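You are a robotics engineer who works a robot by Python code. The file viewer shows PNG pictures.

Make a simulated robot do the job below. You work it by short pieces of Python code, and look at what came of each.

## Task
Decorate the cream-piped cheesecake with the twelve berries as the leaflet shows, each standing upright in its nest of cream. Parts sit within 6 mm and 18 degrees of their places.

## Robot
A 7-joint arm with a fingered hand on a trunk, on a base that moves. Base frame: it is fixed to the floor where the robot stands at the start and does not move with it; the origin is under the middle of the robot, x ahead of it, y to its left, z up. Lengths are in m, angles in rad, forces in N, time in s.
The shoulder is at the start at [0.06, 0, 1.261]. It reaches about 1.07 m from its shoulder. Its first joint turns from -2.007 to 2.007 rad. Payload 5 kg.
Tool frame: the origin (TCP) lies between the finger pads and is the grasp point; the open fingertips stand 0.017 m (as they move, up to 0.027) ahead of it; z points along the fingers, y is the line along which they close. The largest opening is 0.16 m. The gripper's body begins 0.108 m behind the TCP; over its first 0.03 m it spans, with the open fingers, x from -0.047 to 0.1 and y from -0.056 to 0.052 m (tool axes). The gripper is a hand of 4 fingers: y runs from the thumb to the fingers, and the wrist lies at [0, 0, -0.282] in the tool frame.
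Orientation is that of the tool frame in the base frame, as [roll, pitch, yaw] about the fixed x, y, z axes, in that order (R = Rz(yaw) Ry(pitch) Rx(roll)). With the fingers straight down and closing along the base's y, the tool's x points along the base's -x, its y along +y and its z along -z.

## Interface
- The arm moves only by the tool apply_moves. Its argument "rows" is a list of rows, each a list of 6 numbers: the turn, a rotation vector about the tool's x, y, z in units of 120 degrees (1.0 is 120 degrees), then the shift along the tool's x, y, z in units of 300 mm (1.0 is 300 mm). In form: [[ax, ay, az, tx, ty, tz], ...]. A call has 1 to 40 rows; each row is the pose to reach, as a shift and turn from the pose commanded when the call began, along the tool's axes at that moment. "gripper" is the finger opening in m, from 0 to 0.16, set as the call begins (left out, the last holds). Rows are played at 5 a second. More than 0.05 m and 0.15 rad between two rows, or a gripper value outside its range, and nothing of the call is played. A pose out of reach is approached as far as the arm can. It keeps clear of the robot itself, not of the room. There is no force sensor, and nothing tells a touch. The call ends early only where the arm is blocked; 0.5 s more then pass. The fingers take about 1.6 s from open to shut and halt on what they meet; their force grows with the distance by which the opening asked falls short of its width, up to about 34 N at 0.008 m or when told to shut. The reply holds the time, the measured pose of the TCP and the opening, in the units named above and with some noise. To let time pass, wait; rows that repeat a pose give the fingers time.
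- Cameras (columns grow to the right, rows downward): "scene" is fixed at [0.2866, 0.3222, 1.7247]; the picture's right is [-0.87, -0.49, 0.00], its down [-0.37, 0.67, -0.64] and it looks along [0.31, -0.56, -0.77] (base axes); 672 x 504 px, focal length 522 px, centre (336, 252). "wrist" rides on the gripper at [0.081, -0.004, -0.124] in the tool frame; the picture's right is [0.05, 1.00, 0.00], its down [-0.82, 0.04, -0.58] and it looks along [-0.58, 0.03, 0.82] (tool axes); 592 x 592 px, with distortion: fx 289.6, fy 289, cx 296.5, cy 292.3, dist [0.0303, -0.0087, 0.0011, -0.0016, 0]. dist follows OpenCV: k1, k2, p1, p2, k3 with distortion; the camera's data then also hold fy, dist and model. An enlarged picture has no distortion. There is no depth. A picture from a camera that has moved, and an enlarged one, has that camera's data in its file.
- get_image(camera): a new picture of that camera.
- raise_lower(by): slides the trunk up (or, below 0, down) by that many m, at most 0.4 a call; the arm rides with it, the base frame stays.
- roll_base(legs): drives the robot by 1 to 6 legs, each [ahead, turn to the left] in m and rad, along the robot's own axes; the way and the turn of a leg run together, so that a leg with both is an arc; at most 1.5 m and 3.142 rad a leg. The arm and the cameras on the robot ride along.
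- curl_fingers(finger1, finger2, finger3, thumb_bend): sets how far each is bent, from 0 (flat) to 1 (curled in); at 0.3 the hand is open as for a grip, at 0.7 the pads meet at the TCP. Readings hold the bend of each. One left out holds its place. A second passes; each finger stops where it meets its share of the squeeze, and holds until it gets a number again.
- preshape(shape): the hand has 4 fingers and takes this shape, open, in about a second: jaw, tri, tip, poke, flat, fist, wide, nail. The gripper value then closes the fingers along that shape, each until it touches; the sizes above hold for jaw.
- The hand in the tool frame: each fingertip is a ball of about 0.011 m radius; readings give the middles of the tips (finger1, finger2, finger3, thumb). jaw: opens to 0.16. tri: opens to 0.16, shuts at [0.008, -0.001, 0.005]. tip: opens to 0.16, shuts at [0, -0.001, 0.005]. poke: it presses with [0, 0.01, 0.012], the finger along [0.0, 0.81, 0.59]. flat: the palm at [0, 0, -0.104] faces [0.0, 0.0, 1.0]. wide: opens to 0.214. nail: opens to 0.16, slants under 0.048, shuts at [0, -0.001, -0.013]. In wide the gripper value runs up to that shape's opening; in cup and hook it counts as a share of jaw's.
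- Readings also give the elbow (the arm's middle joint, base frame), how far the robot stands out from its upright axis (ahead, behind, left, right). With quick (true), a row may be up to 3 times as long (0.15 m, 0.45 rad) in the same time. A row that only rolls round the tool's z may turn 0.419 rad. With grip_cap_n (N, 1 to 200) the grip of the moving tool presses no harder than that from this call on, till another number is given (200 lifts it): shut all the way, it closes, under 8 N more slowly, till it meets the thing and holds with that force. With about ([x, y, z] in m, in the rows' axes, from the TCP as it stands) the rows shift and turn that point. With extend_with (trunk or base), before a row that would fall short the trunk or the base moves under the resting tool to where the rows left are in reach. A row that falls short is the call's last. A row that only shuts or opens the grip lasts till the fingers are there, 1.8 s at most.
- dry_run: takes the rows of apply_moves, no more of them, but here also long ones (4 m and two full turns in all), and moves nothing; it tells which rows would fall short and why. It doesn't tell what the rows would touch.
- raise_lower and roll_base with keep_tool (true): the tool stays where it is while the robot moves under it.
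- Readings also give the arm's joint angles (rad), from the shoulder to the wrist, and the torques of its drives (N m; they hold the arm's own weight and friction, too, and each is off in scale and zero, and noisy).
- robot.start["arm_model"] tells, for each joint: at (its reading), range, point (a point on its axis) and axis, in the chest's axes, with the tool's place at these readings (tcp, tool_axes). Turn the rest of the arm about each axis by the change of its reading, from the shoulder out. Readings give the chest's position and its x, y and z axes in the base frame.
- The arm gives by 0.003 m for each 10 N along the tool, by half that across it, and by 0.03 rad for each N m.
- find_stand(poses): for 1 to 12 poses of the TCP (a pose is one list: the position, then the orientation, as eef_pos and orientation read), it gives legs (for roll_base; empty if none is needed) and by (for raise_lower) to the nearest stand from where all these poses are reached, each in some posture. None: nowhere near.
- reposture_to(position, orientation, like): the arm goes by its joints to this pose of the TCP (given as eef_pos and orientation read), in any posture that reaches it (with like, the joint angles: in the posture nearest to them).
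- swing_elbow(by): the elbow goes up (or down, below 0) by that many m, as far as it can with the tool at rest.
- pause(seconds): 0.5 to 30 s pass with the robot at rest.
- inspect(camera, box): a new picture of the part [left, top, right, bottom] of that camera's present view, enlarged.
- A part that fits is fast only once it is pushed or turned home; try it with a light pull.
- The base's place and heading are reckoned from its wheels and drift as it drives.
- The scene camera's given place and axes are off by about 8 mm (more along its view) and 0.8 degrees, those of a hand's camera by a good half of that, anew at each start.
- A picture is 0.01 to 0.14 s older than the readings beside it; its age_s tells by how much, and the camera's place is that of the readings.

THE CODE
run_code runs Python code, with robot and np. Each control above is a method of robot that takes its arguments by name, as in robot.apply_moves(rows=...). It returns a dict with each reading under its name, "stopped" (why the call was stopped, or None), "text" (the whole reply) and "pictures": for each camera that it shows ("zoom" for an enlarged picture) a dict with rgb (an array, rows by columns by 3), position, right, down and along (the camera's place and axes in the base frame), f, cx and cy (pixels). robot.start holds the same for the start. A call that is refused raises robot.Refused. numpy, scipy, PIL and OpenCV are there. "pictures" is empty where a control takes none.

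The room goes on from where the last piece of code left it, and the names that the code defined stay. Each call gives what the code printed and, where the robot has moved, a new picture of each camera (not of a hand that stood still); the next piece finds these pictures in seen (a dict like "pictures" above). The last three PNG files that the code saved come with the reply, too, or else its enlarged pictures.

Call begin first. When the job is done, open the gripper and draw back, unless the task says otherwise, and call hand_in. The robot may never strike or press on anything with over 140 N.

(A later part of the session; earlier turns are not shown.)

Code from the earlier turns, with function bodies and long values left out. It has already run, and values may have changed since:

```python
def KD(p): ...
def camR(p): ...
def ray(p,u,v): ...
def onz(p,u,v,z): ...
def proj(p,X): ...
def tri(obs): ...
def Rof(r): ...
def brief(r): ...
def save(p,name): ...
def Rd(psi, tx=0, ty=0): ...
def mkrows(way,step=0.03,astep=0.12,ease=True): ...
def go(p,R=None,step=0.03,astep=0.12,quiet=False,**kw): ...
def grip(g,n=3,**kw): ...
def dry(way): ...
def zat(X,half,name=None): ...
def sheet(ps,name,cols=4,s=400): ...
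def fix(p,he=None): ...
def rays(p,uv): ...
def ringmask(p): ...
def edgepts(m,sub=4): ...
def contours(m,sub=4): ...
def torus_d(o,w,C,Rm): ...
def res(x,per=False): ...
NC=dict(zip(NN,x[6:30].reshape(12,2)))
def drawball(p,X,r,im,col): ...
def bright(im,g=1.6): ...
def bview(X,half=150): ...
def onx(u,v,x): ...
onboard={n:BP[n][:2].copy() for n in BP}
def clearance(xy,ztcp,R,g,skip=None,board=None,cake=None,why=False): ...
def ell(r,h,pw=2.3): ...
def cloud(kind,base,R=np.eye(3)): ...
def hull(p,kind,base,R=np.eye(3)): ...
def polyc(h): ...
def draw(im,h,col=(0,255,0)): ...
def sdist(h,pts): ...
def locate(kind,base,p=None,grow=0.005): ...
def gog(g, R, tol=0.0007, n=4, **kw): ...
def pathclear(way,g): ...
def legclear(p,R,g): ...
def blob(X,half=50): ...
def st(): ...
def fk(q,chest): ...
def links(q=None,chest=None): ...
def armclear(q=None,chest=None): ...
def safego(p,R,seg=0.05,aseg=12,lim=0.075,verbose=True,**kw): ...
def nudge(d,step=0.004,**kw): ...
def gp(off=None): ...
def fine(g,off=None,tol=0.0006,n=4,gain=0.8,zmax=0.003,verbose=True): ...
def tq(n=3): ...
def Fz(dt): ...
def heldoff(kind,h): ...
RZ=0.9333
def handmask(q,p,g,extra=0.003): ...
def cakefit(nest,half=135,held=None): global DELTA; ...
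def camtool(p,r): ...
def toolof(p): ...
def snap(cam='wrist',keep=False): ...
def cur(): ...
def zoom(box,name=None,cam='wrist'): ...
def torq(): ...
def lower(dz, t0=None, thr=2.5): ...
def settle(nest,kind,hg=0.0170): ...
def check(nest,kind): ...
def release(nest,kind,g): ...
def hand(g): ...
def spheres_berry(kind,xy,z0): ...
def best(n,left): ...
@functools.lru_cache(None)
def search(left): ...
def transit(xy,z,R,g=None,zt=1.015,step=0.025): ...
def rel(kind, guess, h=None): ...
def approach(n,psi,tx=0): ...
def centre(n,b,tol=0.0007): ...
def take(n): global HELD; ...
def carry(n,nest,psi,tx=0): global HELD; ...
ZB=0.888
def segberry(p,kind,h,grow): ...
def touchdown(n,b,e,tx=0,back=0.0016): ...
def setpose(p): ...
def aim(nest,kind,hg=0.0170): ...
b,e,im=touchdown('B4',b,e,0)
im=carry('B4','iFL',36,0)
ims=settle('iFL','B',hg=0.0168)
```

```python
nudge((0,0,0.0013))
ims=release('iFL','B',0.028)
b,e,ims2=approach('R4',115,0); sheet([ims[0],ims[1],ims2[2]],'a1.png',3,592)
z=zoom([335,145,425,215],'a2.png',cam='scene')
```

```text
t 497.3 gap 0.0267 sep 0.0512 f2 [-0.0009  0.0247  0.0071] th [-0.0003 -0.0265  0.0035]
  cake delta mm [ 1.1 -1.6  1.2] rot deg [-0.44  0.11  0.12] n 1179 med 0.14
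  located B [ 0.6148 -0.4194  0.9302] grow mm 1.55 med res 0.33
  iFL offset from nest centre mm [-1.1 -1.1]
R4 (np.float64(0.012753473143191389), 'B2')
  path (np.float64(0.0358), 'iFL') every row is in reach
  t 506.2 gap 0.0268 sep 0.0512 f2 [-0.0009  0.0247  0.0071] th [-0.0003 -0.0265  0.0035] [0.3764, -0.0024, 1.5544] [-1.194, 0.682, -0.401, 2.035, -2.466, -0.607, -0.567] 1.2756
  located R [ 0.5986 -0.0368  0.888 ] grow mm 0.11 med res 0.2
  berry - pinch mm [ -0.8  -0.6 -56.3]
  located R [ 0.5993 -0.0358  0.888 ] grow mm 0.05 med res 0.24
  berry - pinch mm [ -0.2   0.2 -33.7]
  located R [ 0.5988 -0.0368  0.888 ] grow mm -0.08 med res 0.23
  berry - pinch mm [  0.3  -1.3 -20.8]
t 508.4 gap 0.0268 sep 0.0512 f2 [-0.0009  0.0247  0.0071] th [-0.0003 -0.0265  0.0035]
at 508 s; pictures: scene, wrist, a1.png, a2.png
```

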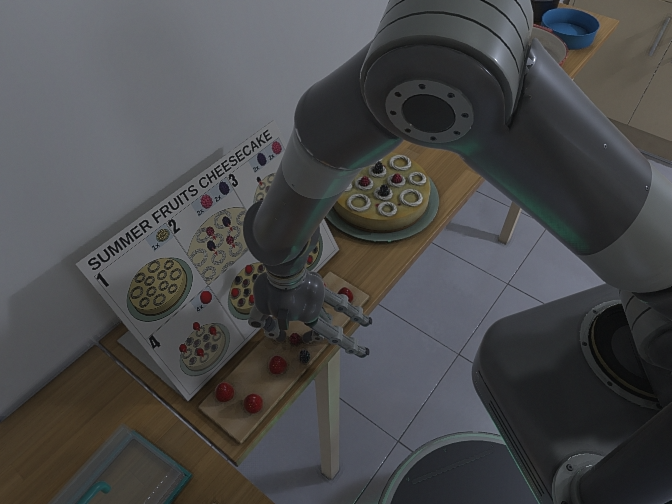

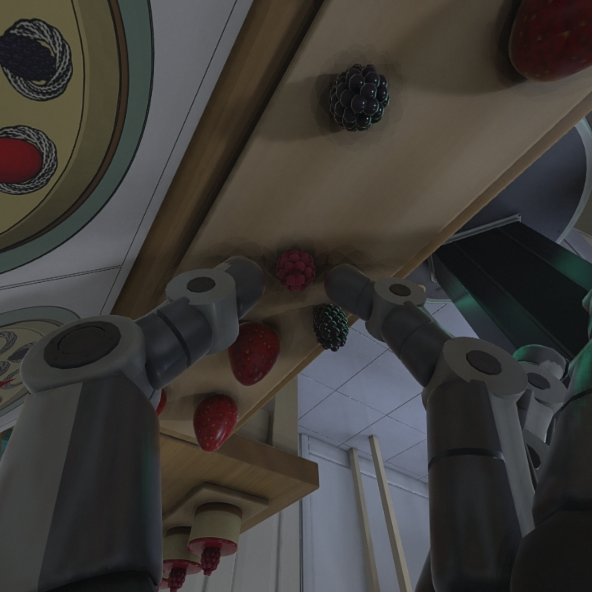

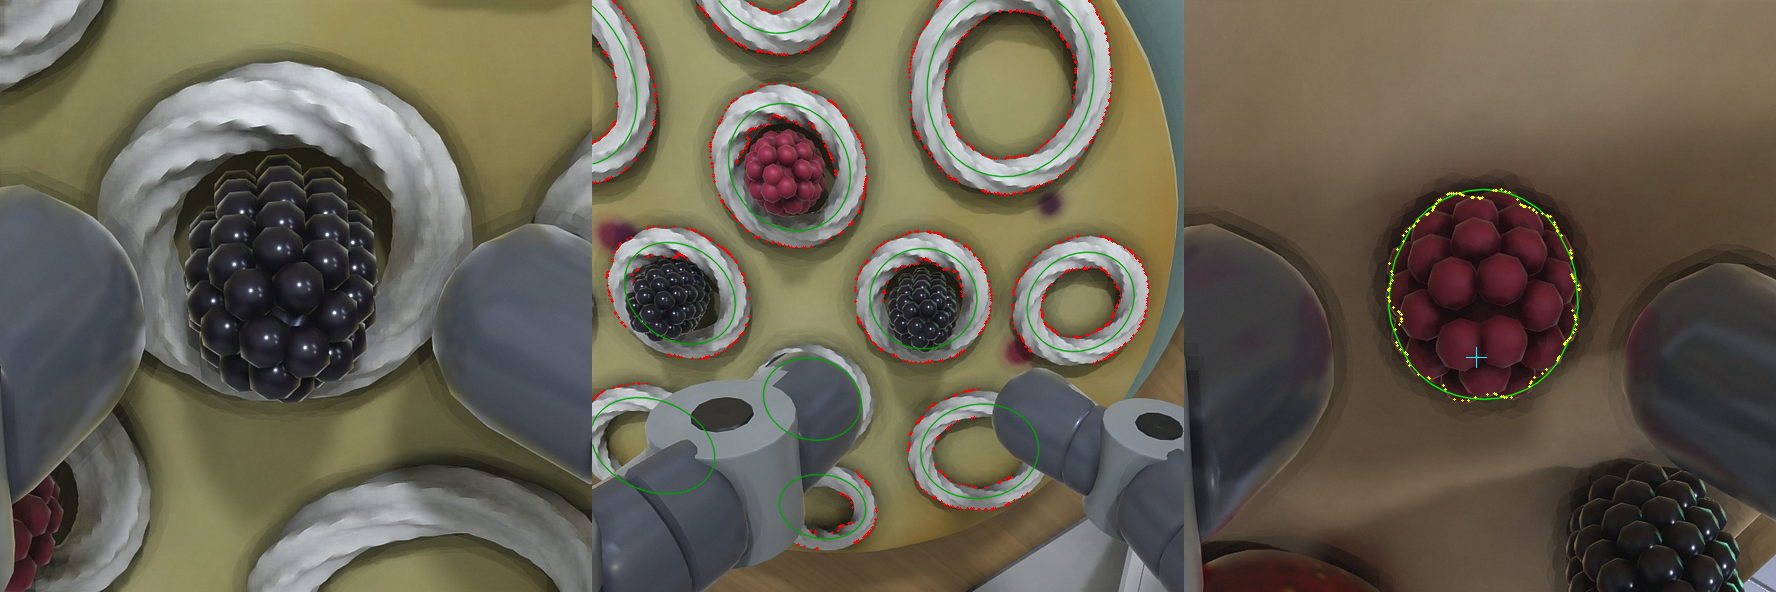

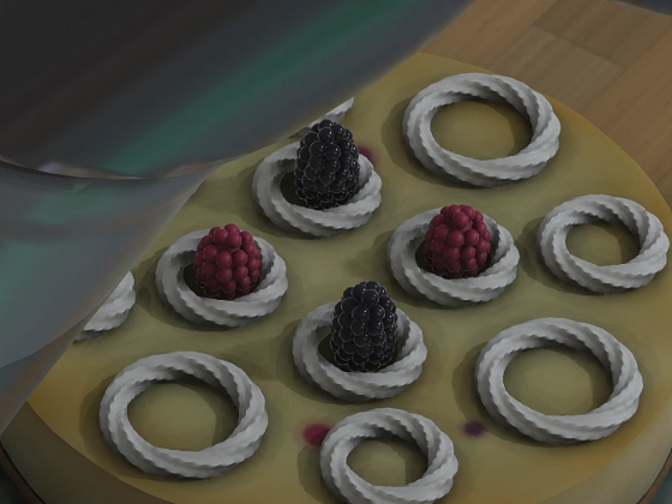

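```python
b,e,im=touchdown('R4',b,e,0)
assert np.linalg.norm(e[:2])<0.0013
ims=take('R4'); sheet([im]+ims,'a1.png',3,400)
```

```text
touch after 6.2 mm, F 2.7
  nominal height at touch 13.6 expected 13.8 read z 0.9033018195001621
  F 1.6
  located R [ 0.5978 -0.0377  0.8884] grow mm -0.1 med res 0.27
  berry - pinch mm [ -1.   -0.3 -15.3]
  located R [ 0.5988 -0.0378  0.8886] grow mm -0.13 med res 0.25
  berry - pinch mm [  0.4   0.2 -15.3]
t 515.0 gap 0.0173 sep 0.0412 f2 [-0.0007  0.0184  0.0074] th [-0.0006 -0.0228  0.0039]
t 515.9 gap 0.0173 sep 0.0412 f2 [-0.0007  0.0184  0.0074] th [-0.0006 -0.0228  0.0039]
t 519.9 gap 0.0173 sep 0.0412 f2 [-0.0007  0.0184  0.0074] th [-0.0006 -0.0228  0.0039]
  located R [ 0.5976 -0.0381  0.8952] grow mm -0.01 med res 0.33
  held [-0.0009  0.0005  0.02  ]
at 520 s; pictures: scene, wrist, a1.png
```

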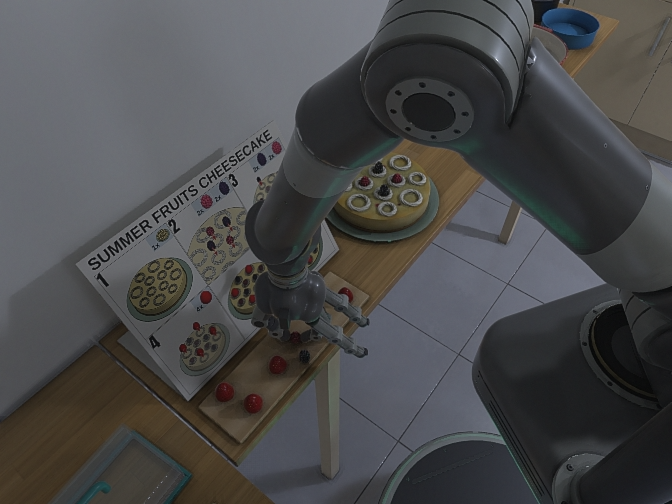

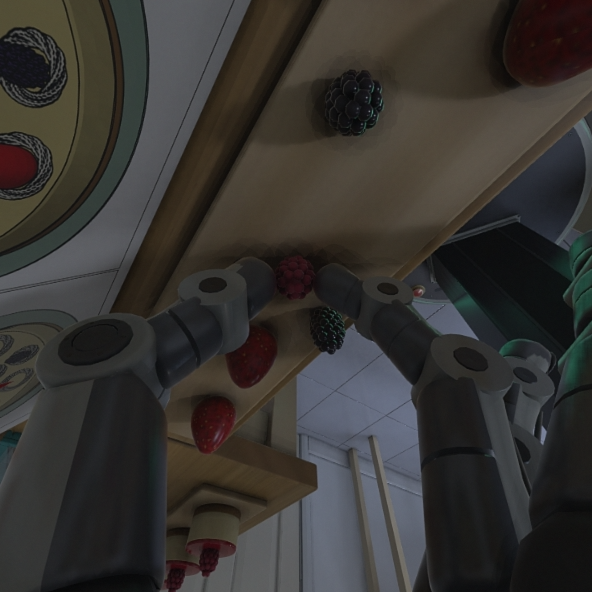

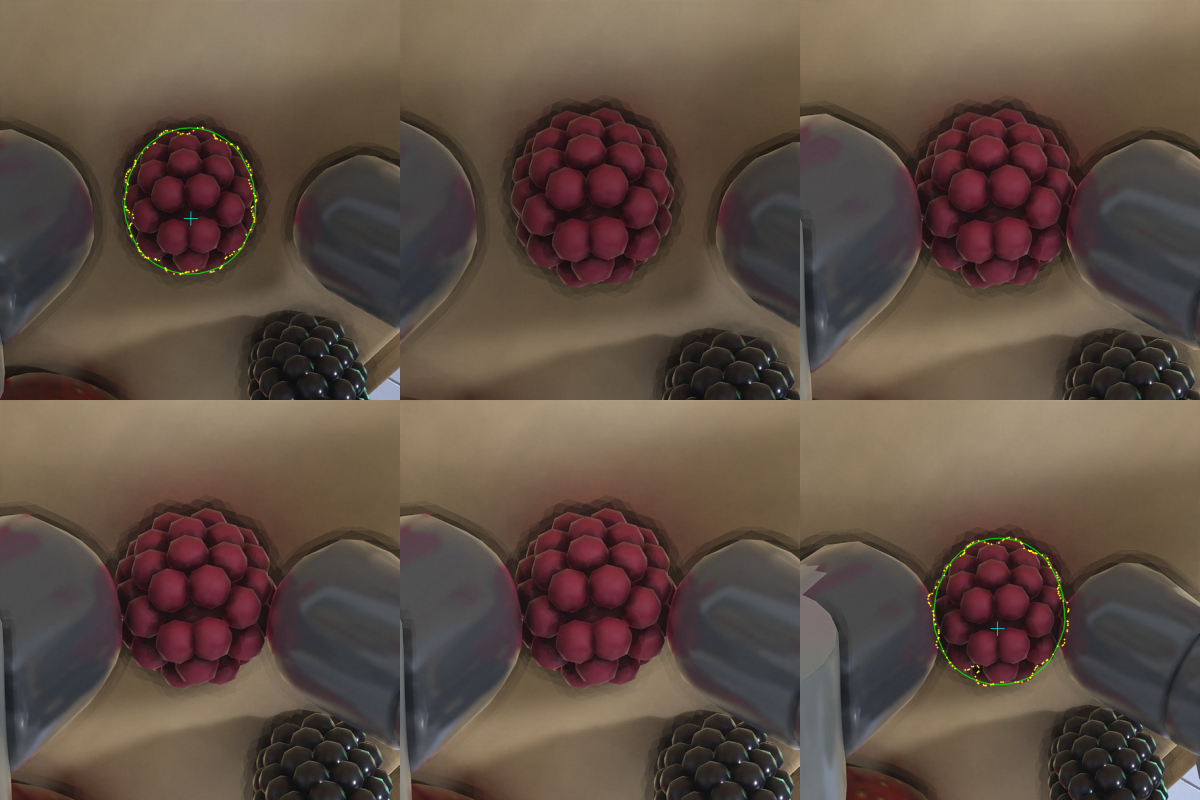

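```python
im=carry('R4','oBR',110,0)
ims=settle('oBR','R',hg=0.0173); sheet([im]+ims[1:],'a1.png',3,592)
```

```text
oBR (np.float64(0.024847437095666634), 'iBR')
t 521.4 gap 0.0173 sep 0.0412 f2 [-0.0007  0.0184  0.0074] th [-0.0006 -0.0228  0.0039]
  path (np.float64(0.0311), 'B2') every row is in reach
  t 530.8 gap 0.0173 sep 0.0412 f2 [-0.0007  0.0184  0.0074] th [-0.0006 -0.0228  0.0039] [0.4413, -0.2581, 1.4496] [-0.337, 1.019, -0.473, 1.211, -2.332, -1.197, -0.916] 1.276
  located R [ 0.6873 -0.5103  0.9712] grow mm -0.55 med res 0.56
  held [-0.0004  0.0008  0.02  ]
  cake delta mm [-0.9 -2.4  0.6] rot deg [-0.46 -0.03  0.19] n 760 med 0.22
  to go mm [  0.3  -2.4 -35. ] base above ring centre 37.3
  cake delta mm [-0.  -2.5  0.2] rot deg [-0.37 -0.13  0.12] n 700 med 0.29
  to go mm [ -1.1   0.5 -13.4] base above ring centre 15.7
  cake delta mm [-0.6 -2.   0.3] rot deg [-0.37 -0.1   0.25] n 711 med 0.33
  to go mm [ 0.3  0.3 -4.7] base above ring centre 7.0
  no touch, F -0.1
  cake delta mm [-0.3 -2.3  1.1] rot deg [-0.6   0.03  0.22] n 707 med 0.3
  to go mm [ 0.1 -0.5  0.2] base above ring centre 2.1
t 535.7 gap 0.0173 sep 0.0412 f2 [-0.0007  0.0184  0.0074] th [-0.0006 -0.0228  0.0039]
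at 536 s; pictures: scene, wrist, a1.png
```

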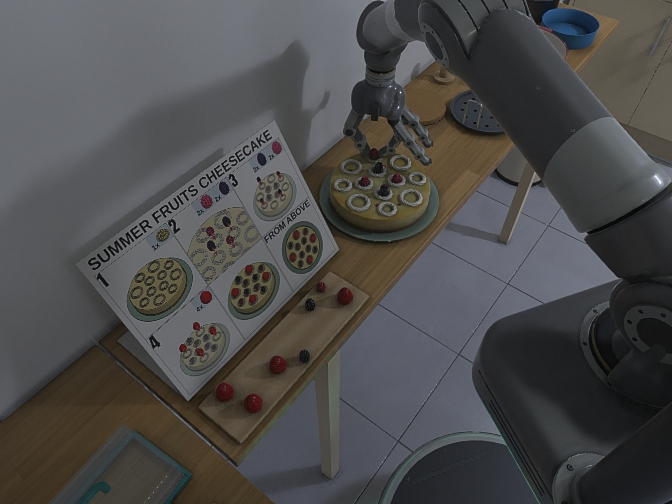

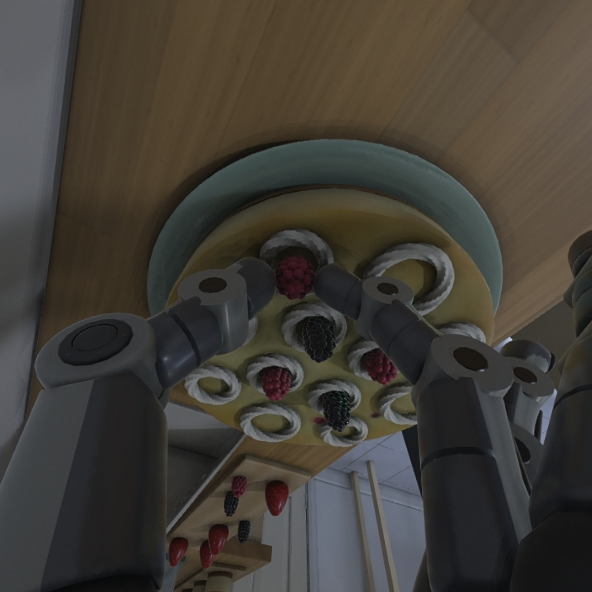

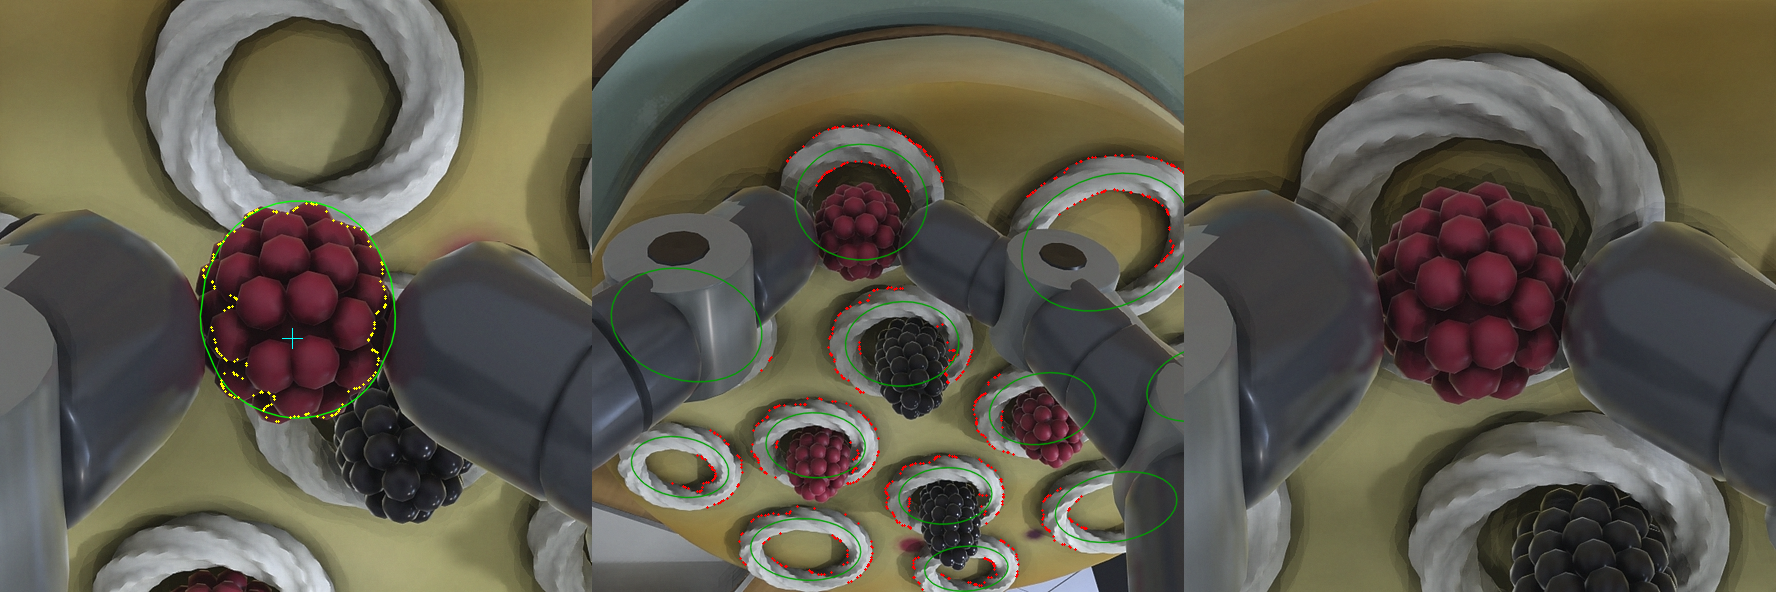

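```python
ims=release('oBR','R',0.028)
b,e,ims2=approach('B2',35,0); sheet([ims[0],ims[2],ims2[2]],'a1.png',3,592)
```

```text
t 537.6 gap 0.0269 sep 0.0504 f2 [0.     0.025  0.0082] th [-0.0003 -0.0254  0.0041]
  cake delta mm [-0.5 -2.9  2. ] rot deg [-0.44 -0.06  0.23] n 794 med 0.2
  located R [ 0.6878 -0.5126  0.931 ] grow mm -0.13 med res 0.23
  oBR offset from nest centre mm [-0.3  0.5]
B2 (np.float64(0.020725922017987432), 'S2')
  path (np.float64(0.0329), 'wall') every row is in reach
  t 548.0 gap 0.0276 sep 0.0516 f2 [0.     0.025  0.0082] th [-0.0004 -0.0266  0.004 ] [0.3459, 0.0607, 1.545] [-1.466, 0.717, -0.644, 2.122, -2.145, -0.66, 0.639] 1.2756
  located B [ 0.5654 -0.0158  0.888 ] grow mm 0.06 med res 0.22
  berry - pinch mm [ -2.5   1.  -55.6]
  located B [ 0.5665 -0.0152  0.888 ] grow mm 0.07 med res 0.23
  berry - pinch mm [  1.   -0.6 -33.4]
  located B [ 0.5665 -0.015   0.888 ] grow mm -0.03 med res 0.31
  berry - pinch mm [ -0.8  -0.9 -21.8]
t 550.1 gap 0.0276 sep 0.0516 f2 [0.     0.025  0.0082] th [-0.0004 -0.0266  0.004 ]
at 550 s; pictures: scene, wrist, a1.png
```

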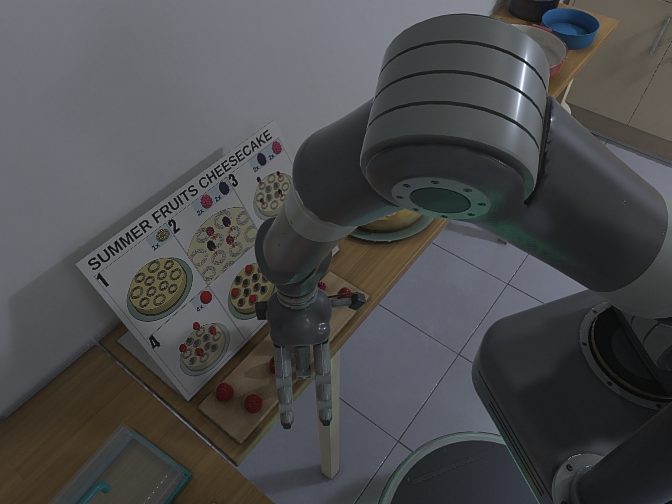

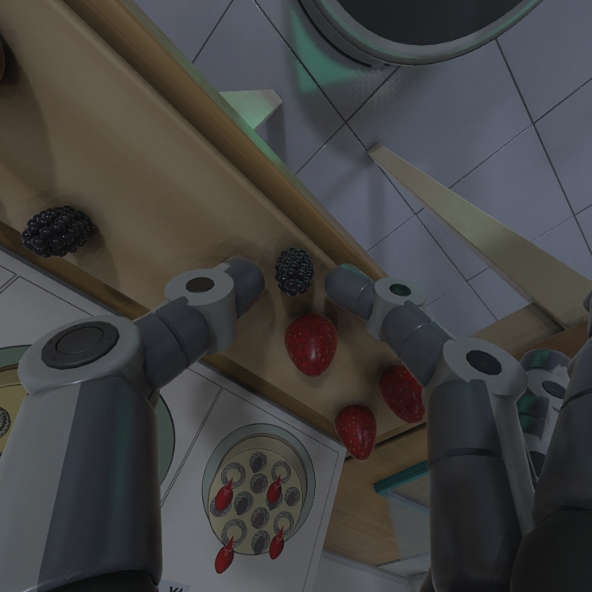

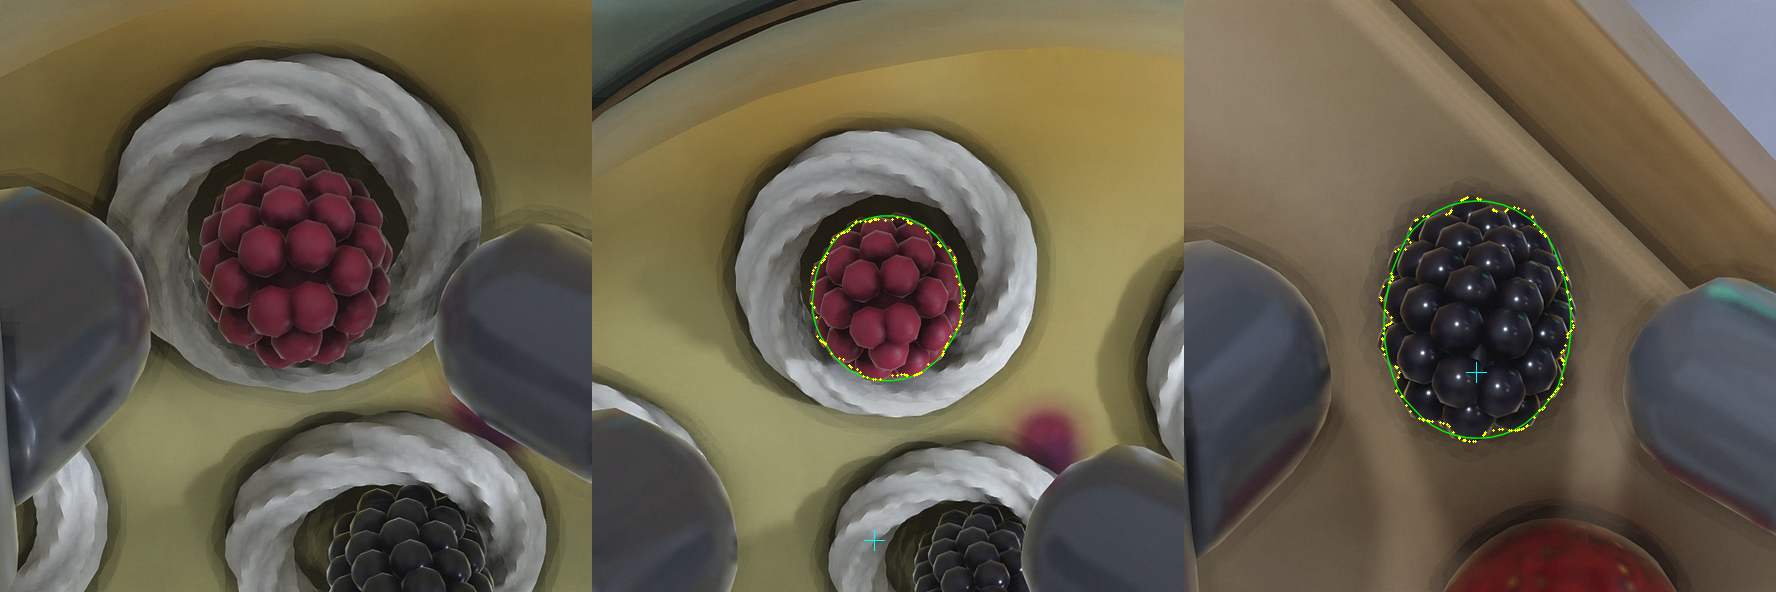

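```python
b,e,im=touchdown('B2',b,e,0)
assert np.linalg.norm(e[:2])<0.0013
ims=take('B2'); sheet([im]+ims,'a1.png',3,400)
print([(p,round(1000*float(clearance(NC['oBL'],RZ+0.022,Rd(p),0.028,'oBL'))),round(1000*float(clearance(NC['oFR'],RZ+0.022,Rd(p),0.028,'oFR')))) for p in range(25,80,5)])
```

```text
touch after 7.2 mm, F 3.7
  nominal height at touch 13.6 expected 13.8 read z 0.9022724288782358
  F 0.6
  located B [ 0.5664 -0.0152  0.8888] grow mm 0.05 med res 0.24
  berry - pinch mm [ -0.8  -0.4 -17.3]
  located B [ 0.5662 -0.0167  0.8891] grow mm -0.04 med res 0.27
  berry - pinch mm [  0.5   0.2 -17.3]
t 556.7 gap 0.0159 sep 0.0407 f2 [0.     0.0178 0.007 ] th [ 0.0003 -0.0229  0.0036]
t 557.7 gap 0.0160 sep 0.0407 f2 [0.     0.0178 0.007 ] th [ 0.0003 -0.0229  0.0036]
t 561.7 gap 0.0160 sep 0.0407 f2 [0.     0.0178 0.007 ] th [ 0.0003 -0.0229  0.0036]
  located B [ 0.5659 -0.0161  0.8949] grow mm -0.07 med res 0.4
  held [-0.0015 -0.0004  0.022 ]
[(25, -11, 28), (30, -2, 30), (35, 6, 31), (40, 16, 32), (45, 26, 30), (50, 28, 27), (55, 26, 25), (60, 24, 23), (65, 22, 21), (70, 20, 18), (75, 18, 16)]
at 562 s; pictures: scene, wrist, a1.png
```

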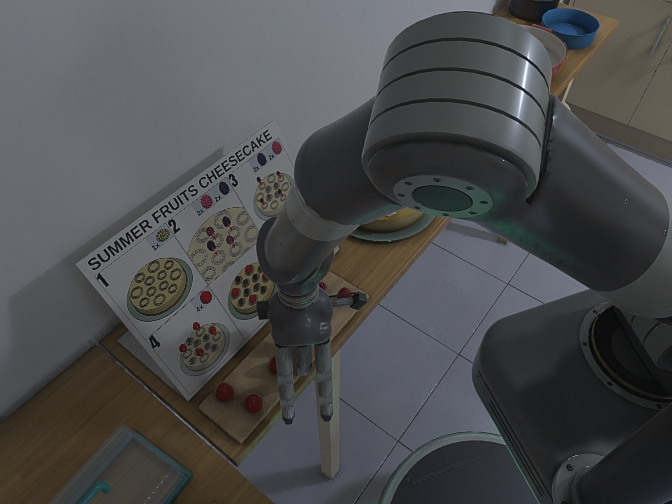

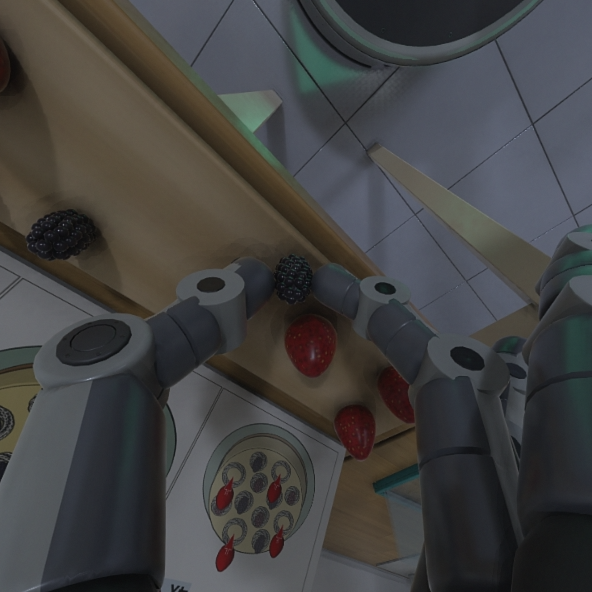

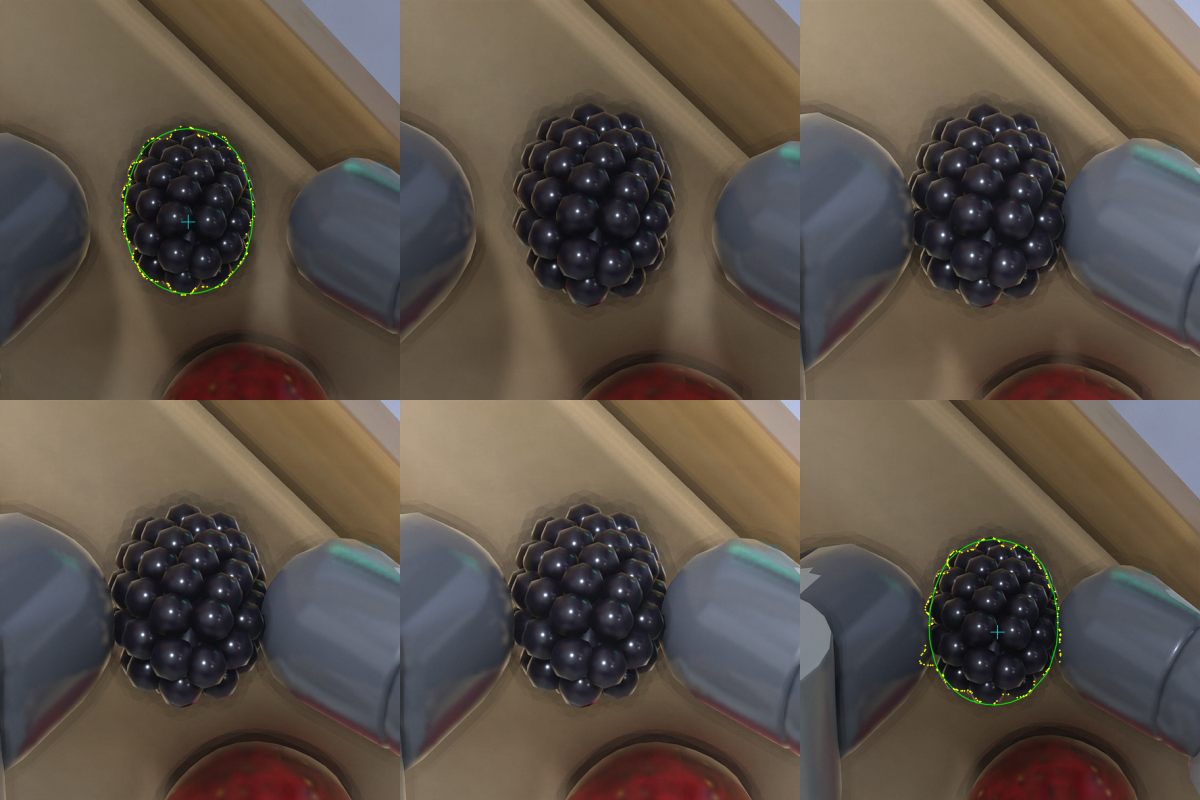

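```python
im=carry('B2','oBL',57,0)
ims=settle('oBL','B',hg=0.0175); sheet([im]+ims[1:],'a1.png',3,592)
```

```text
oBL (np.float64(0.025508522403564694), 'iBL')
t 563.1 gap 0.0160 sep 0.0407 f2 [0.     0.0178 0.007 ] th [ 0.0003 -0.0229  0.0036]
  path (np.float64(0.0345), 'wall') every row is in reach
  t 571.2 gap 0.0160 sep 0.0407 f2 [0.     0.0178 0.007 ] th [ 0.0003 -0.0229  0.0036] [0.4586, -0.1605, 1.4732] [-0.648, 0.956, -0.648, 1.443, -2.185, -1.122, 0.005] 1.2756
  located B [ 0.7034 -0.3948  0.9706] grow mm -0.01 med res 0.43
  held [-0.0015 -0.0003  0.022 ]
  cake delta mm [ 1.4 -3.1  1.2] rot deg [-0.74  0.13  0.2 ] n 1121 med 0.14
  to go mm [  0.3  -1.9 -35.6] base above ring centre 36.1
  cake delta mm [ 1.3 -2.2  1. ] rot deg [-0.53  0.28  0.26] n 1035 med 0.17
  to go mm [ -0.1   0.8 -12.8] base above ring centre 13.3
  cake delta mm [ 1.5 -2.   0.8] rot deg [-0.57  0.32  0.25] n 1002 med 0.16
  to go mm [-0.2 -1.4 -5.5] base above ring centre 6.0
  cake delta mm [ 1.5 -2.7  0.4] rot deg [-0.53  0.34  0.24] n 951 med 0.17
  to go mm [-0.  -0.1 -5.2] base above ring centre 5.7
  no touch, F -1.0
  cake delta mm [ 2.2 -2.1  0.6] rot deg [-0.51  0.3   0.25] n 975 med 0.18
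  to go mm [-0.3  1.3  0.4] base above ring centre 0.1
t 576.0 gap 0.0160 sep 0.0407 f2 [0.     0.0178 0.007 ] th [ 0.0003 -0.0229  0.0036]
at 576 s; pictures: scene, wrist, a1.png
```

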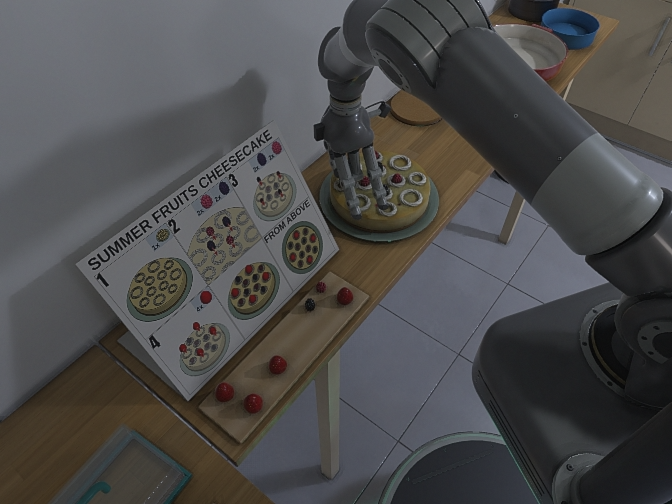

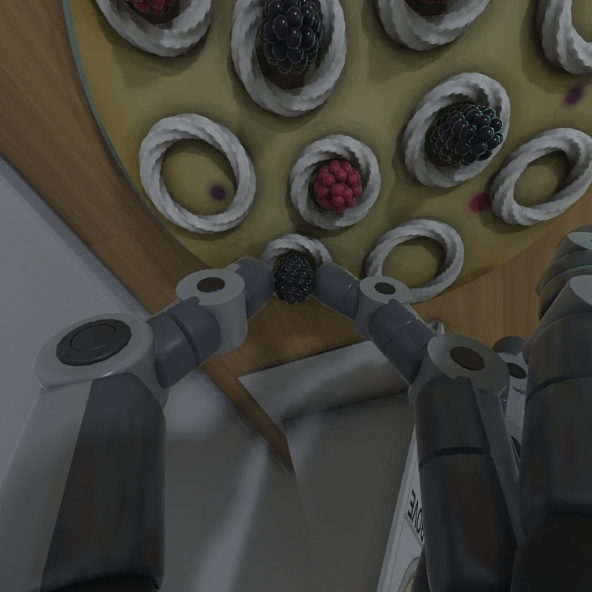

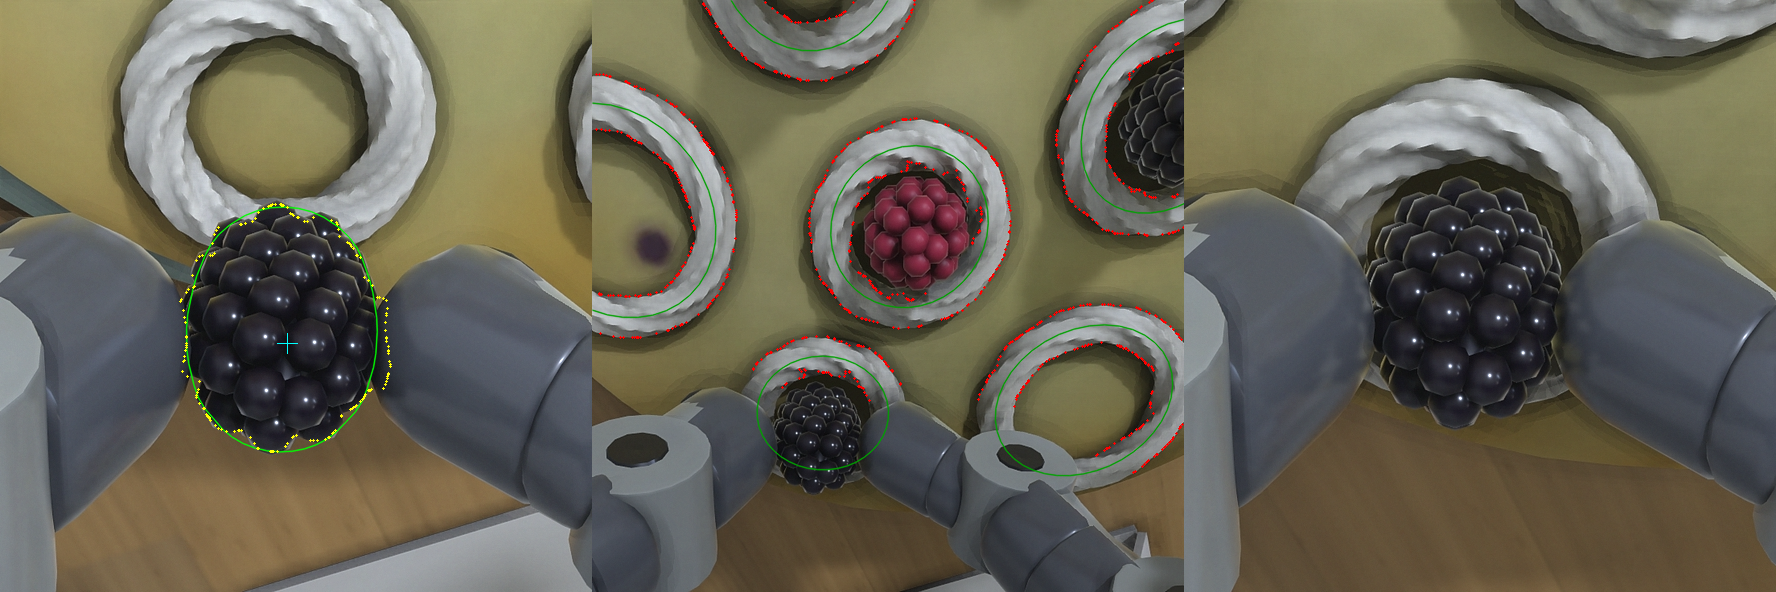

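```python
nudge((-0.0002,0.0008,0))
ims=release('oBL','B',0.028)
print([(p,)+tuple((lambda c:(round(float(c[0])*1000,1),c[1]))(clearance(onboard['B1'],ZB+0.0215,Rd(p,0),0.028,'B1',why=True))) for p in (35,40,45,50,55,60,65,110,115,120)])
b,e,ims2=approach('B1',52,0); sheet([ims[0],ims[1],ims2[2]],'a1.png',3,592)
```

```text
t 578.3 gap 0.0267 sep 0.0518 f2 [-0.0004  0.0254  0.006 ] th [ 0.0001 -0.0264  0.0043]
  cake delta mm [ 0.7 -2.7  1.1] rot deg [-0.91  0.29  0.22] n 1121 med 0.15
  located B [ 0.7027 -0.3975  0.9301] grow mm 1.48 med res 0.4
  oBL offset from nest centre mm [-0.4 -1.3]
[(35, 4.1, 'R1'), (40, 6.2, 'R1'), (45, 8.4, 'R1'), (50, 9.7, 'leaf'), (55, 7.4, 'leaf'), (60, 5.5, 'leaf'), (65, 4.0, 'leaf'), (110, 8.4, 'leaf'), (115, 8.9, 'S1'), (120, 6.7, 'S1')]
B1 (np.float64(0.007672346690810242), 'leaf')
  path (np.float64(0.0349), 'wall') every row is in reach
  t 587.9 gap 0.0267 sep 0.0518 f2 [-0.0004  0.0254  0.006 ] th [ 0.0001 -0.0264  0.0043] [0.3913, 0.0014, 1.533] [-1.203, 0.759, -0.607, 2.007, -2.206, -0.712, 0.225] 1.2762
  located B [ 0.6146 -0.1115  0.888 ] grow mm 0.04 med res 0.28
  berry - pinch mm [  0.3  -0.6 -54. ]
  located B [ 0.6148 -0.1115  0.888 ] grow mm 0.09 med res 0.23
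  berry - pinch mm [ -0.6  -0.  -35.1]
  located B [ 0.6142 -0.1112  0.888 ] grow mm 0.04 med res 0.24
  berry - pinch mm [  0.3   0.8 -20.5]
t 590.0 gap 0.0267 sep 0.0518 f2 [-0.0004  0.0254  0.006 ] th [ 0.0001 -0.0264  0.0043]
at 590 s; pictures: scene, wrist, a1.png
```

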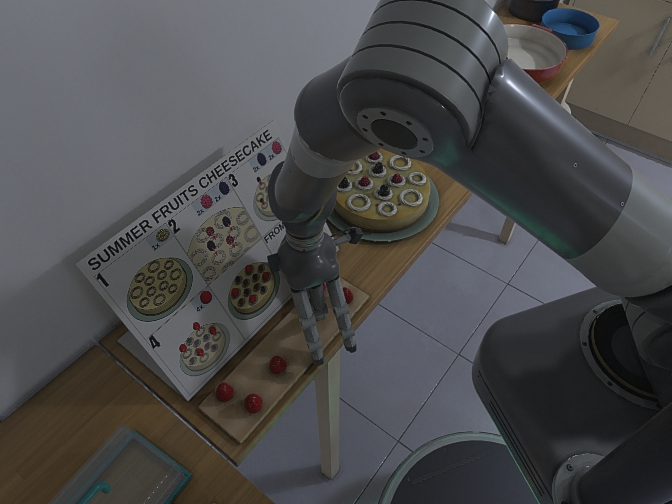

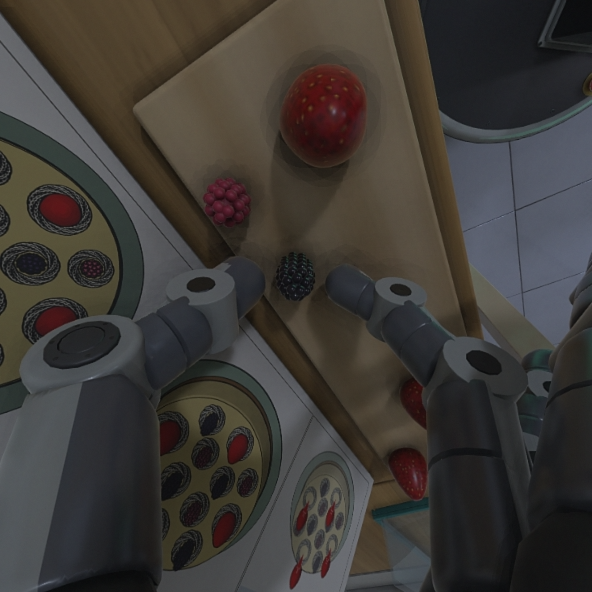

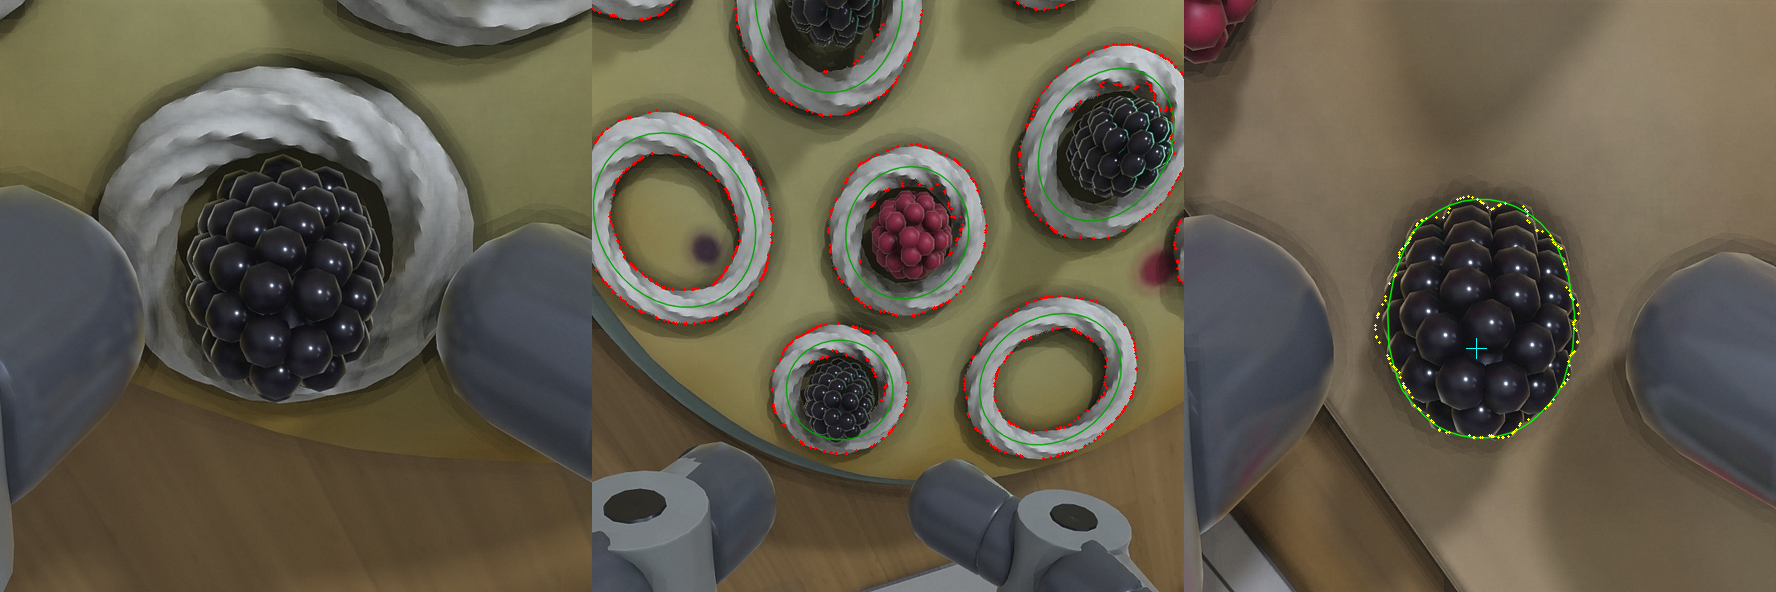

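```python
b,e,im=touchdown('B1',b,e,0)
assert np.linalg.norm(e[:2])<0.0013
ims=take('B1'); sheet([im]+ims,'a1.png',3,400)
```

```text
touch after 6.0 mm, F 2.6
  nominal height at touch 13.5 expected 13.8 read z 0.903512110723616
  F -1.3
  located B [ 0.6147 -0.1118  0.8877] grow mm 0.07 med res 0.25
  berry - pinch mm [ -0.   -1.1 -17.3]
  located B [ 0.6139 -0.1113  0.8875] grow mm 0.05 med res 0.27
  berry - pinch mm [ -0.7   0.  -17.3]
t 596.2 gap 0.0167 sep 0.0405 f2 [0.0005 0.019  0.0069] th [ 0.0002 -0.0215  0.0042]
t 597.1 gap 0.0167 sep 0.0405 f2 [0.0005 0.019  0.0069] th [ 0.0002 -0.0215  0.0042]
t 601.1 gap 0.0167 sep 0.0405 f2 [0.0005 0.019  0.0069] th [ 0.0002 -0.0215  0.0042]
  located B [ 0.6161 -0.1134  0.8929] grow mm 0.17 med res 0.4
  held [-0.0008 -0.      0.022 ]
at 601 s; pictures: scene, wrist, a1.png
```

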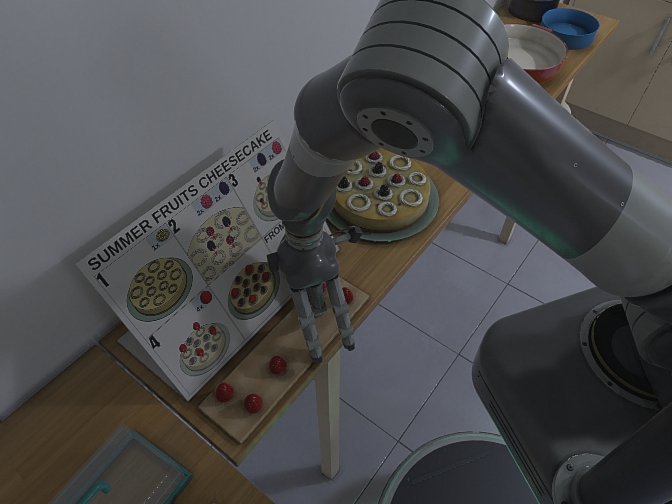

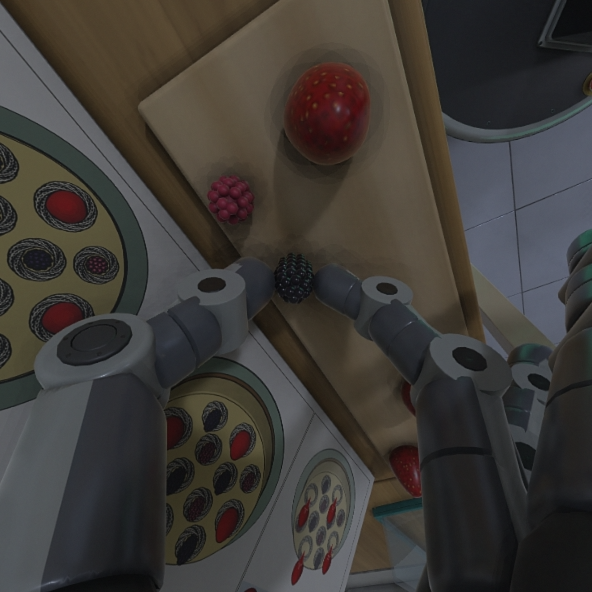

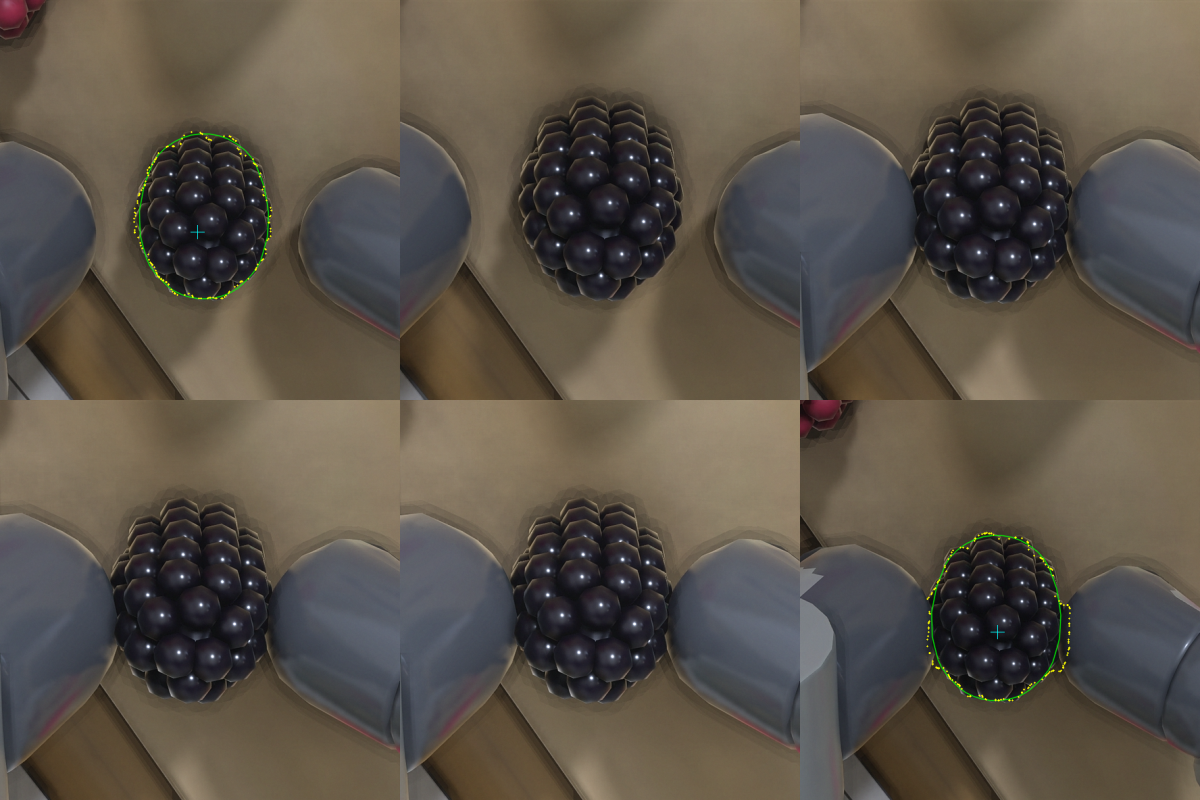

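```python
im=carry('B1','oFR',38,0)
ims=settle('oFR','B',hg=0.0175); sheet([im]+ims[1:],'a1.png',3,592)
```

```text
oFR (np.float64(0.03261792755071512), 'iFR')
t 602.6 gap 0.0167 sep 0.0405 f2 [0.0005 0.019  0.0069] th [ 0.0002 -0.0215  0.0042]
  path (np.float64(0.0206), 'leaf') every row is in reach
  t 610.9 gap 0.0167 sep 0.0405 f2 [0.0005 0.019  0.0069] th [ 0.0002 -0.0215  0.0042] [0.4337, -0.2076, 1.4976] [-0.492, 0.892, -0.728, 1.649, -2.136, -1.047, -0.037] 1.2765
  located B [ 0.5714 -0.4972  0.9681] grow mm 0.12 med res 0.31
  held [-0.001  -0.0002  0.022 ]
  cake delta mm [ 0.1 -0.5  0.7] rot deg [-0.34  0.12  0.12] n 695 med 0.19
  to go mm [  0.7   0.  -33.5] base above ring centre 34.0
  cake delta mm [0.6 0.2 0.7] rot deg [-0.43  0.05  0.09] n 656 med 0.2
  to go mm [  0.2   0.1 -13.9] base above ring centre 14.4
  cake delta mm [ 1.7 -0.2  0.3] rot deg [-0.32  0.11  0.04] n 586 med 0.16
  to go mm [-0.8 -0.5 -5.3] base above ring centre 5.8
  cake delta mm [0.5 0.2 0.2] rot deg [-0.26  0.08  0.05] n 615 med 0.2
  to go mm [ 0.1  0.3 -5.1] base above ring centre 5.6
  no touch, F -0.2
  cake delta mm [-0.3  0.5  0.5] rot deg [-0.49  0.18  0.12] n 625 med 0.23
  to go mm [0.4 0.7 0.4] base above ring centre 0.1
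t 615.9 gap 0.0167 sep 0.0405 f2 [0.0005 0.019  0.0069] th [ 0.0002 -0.0215  0.0042]
at 616 s; pictures: scene, wrist, a1.png
```

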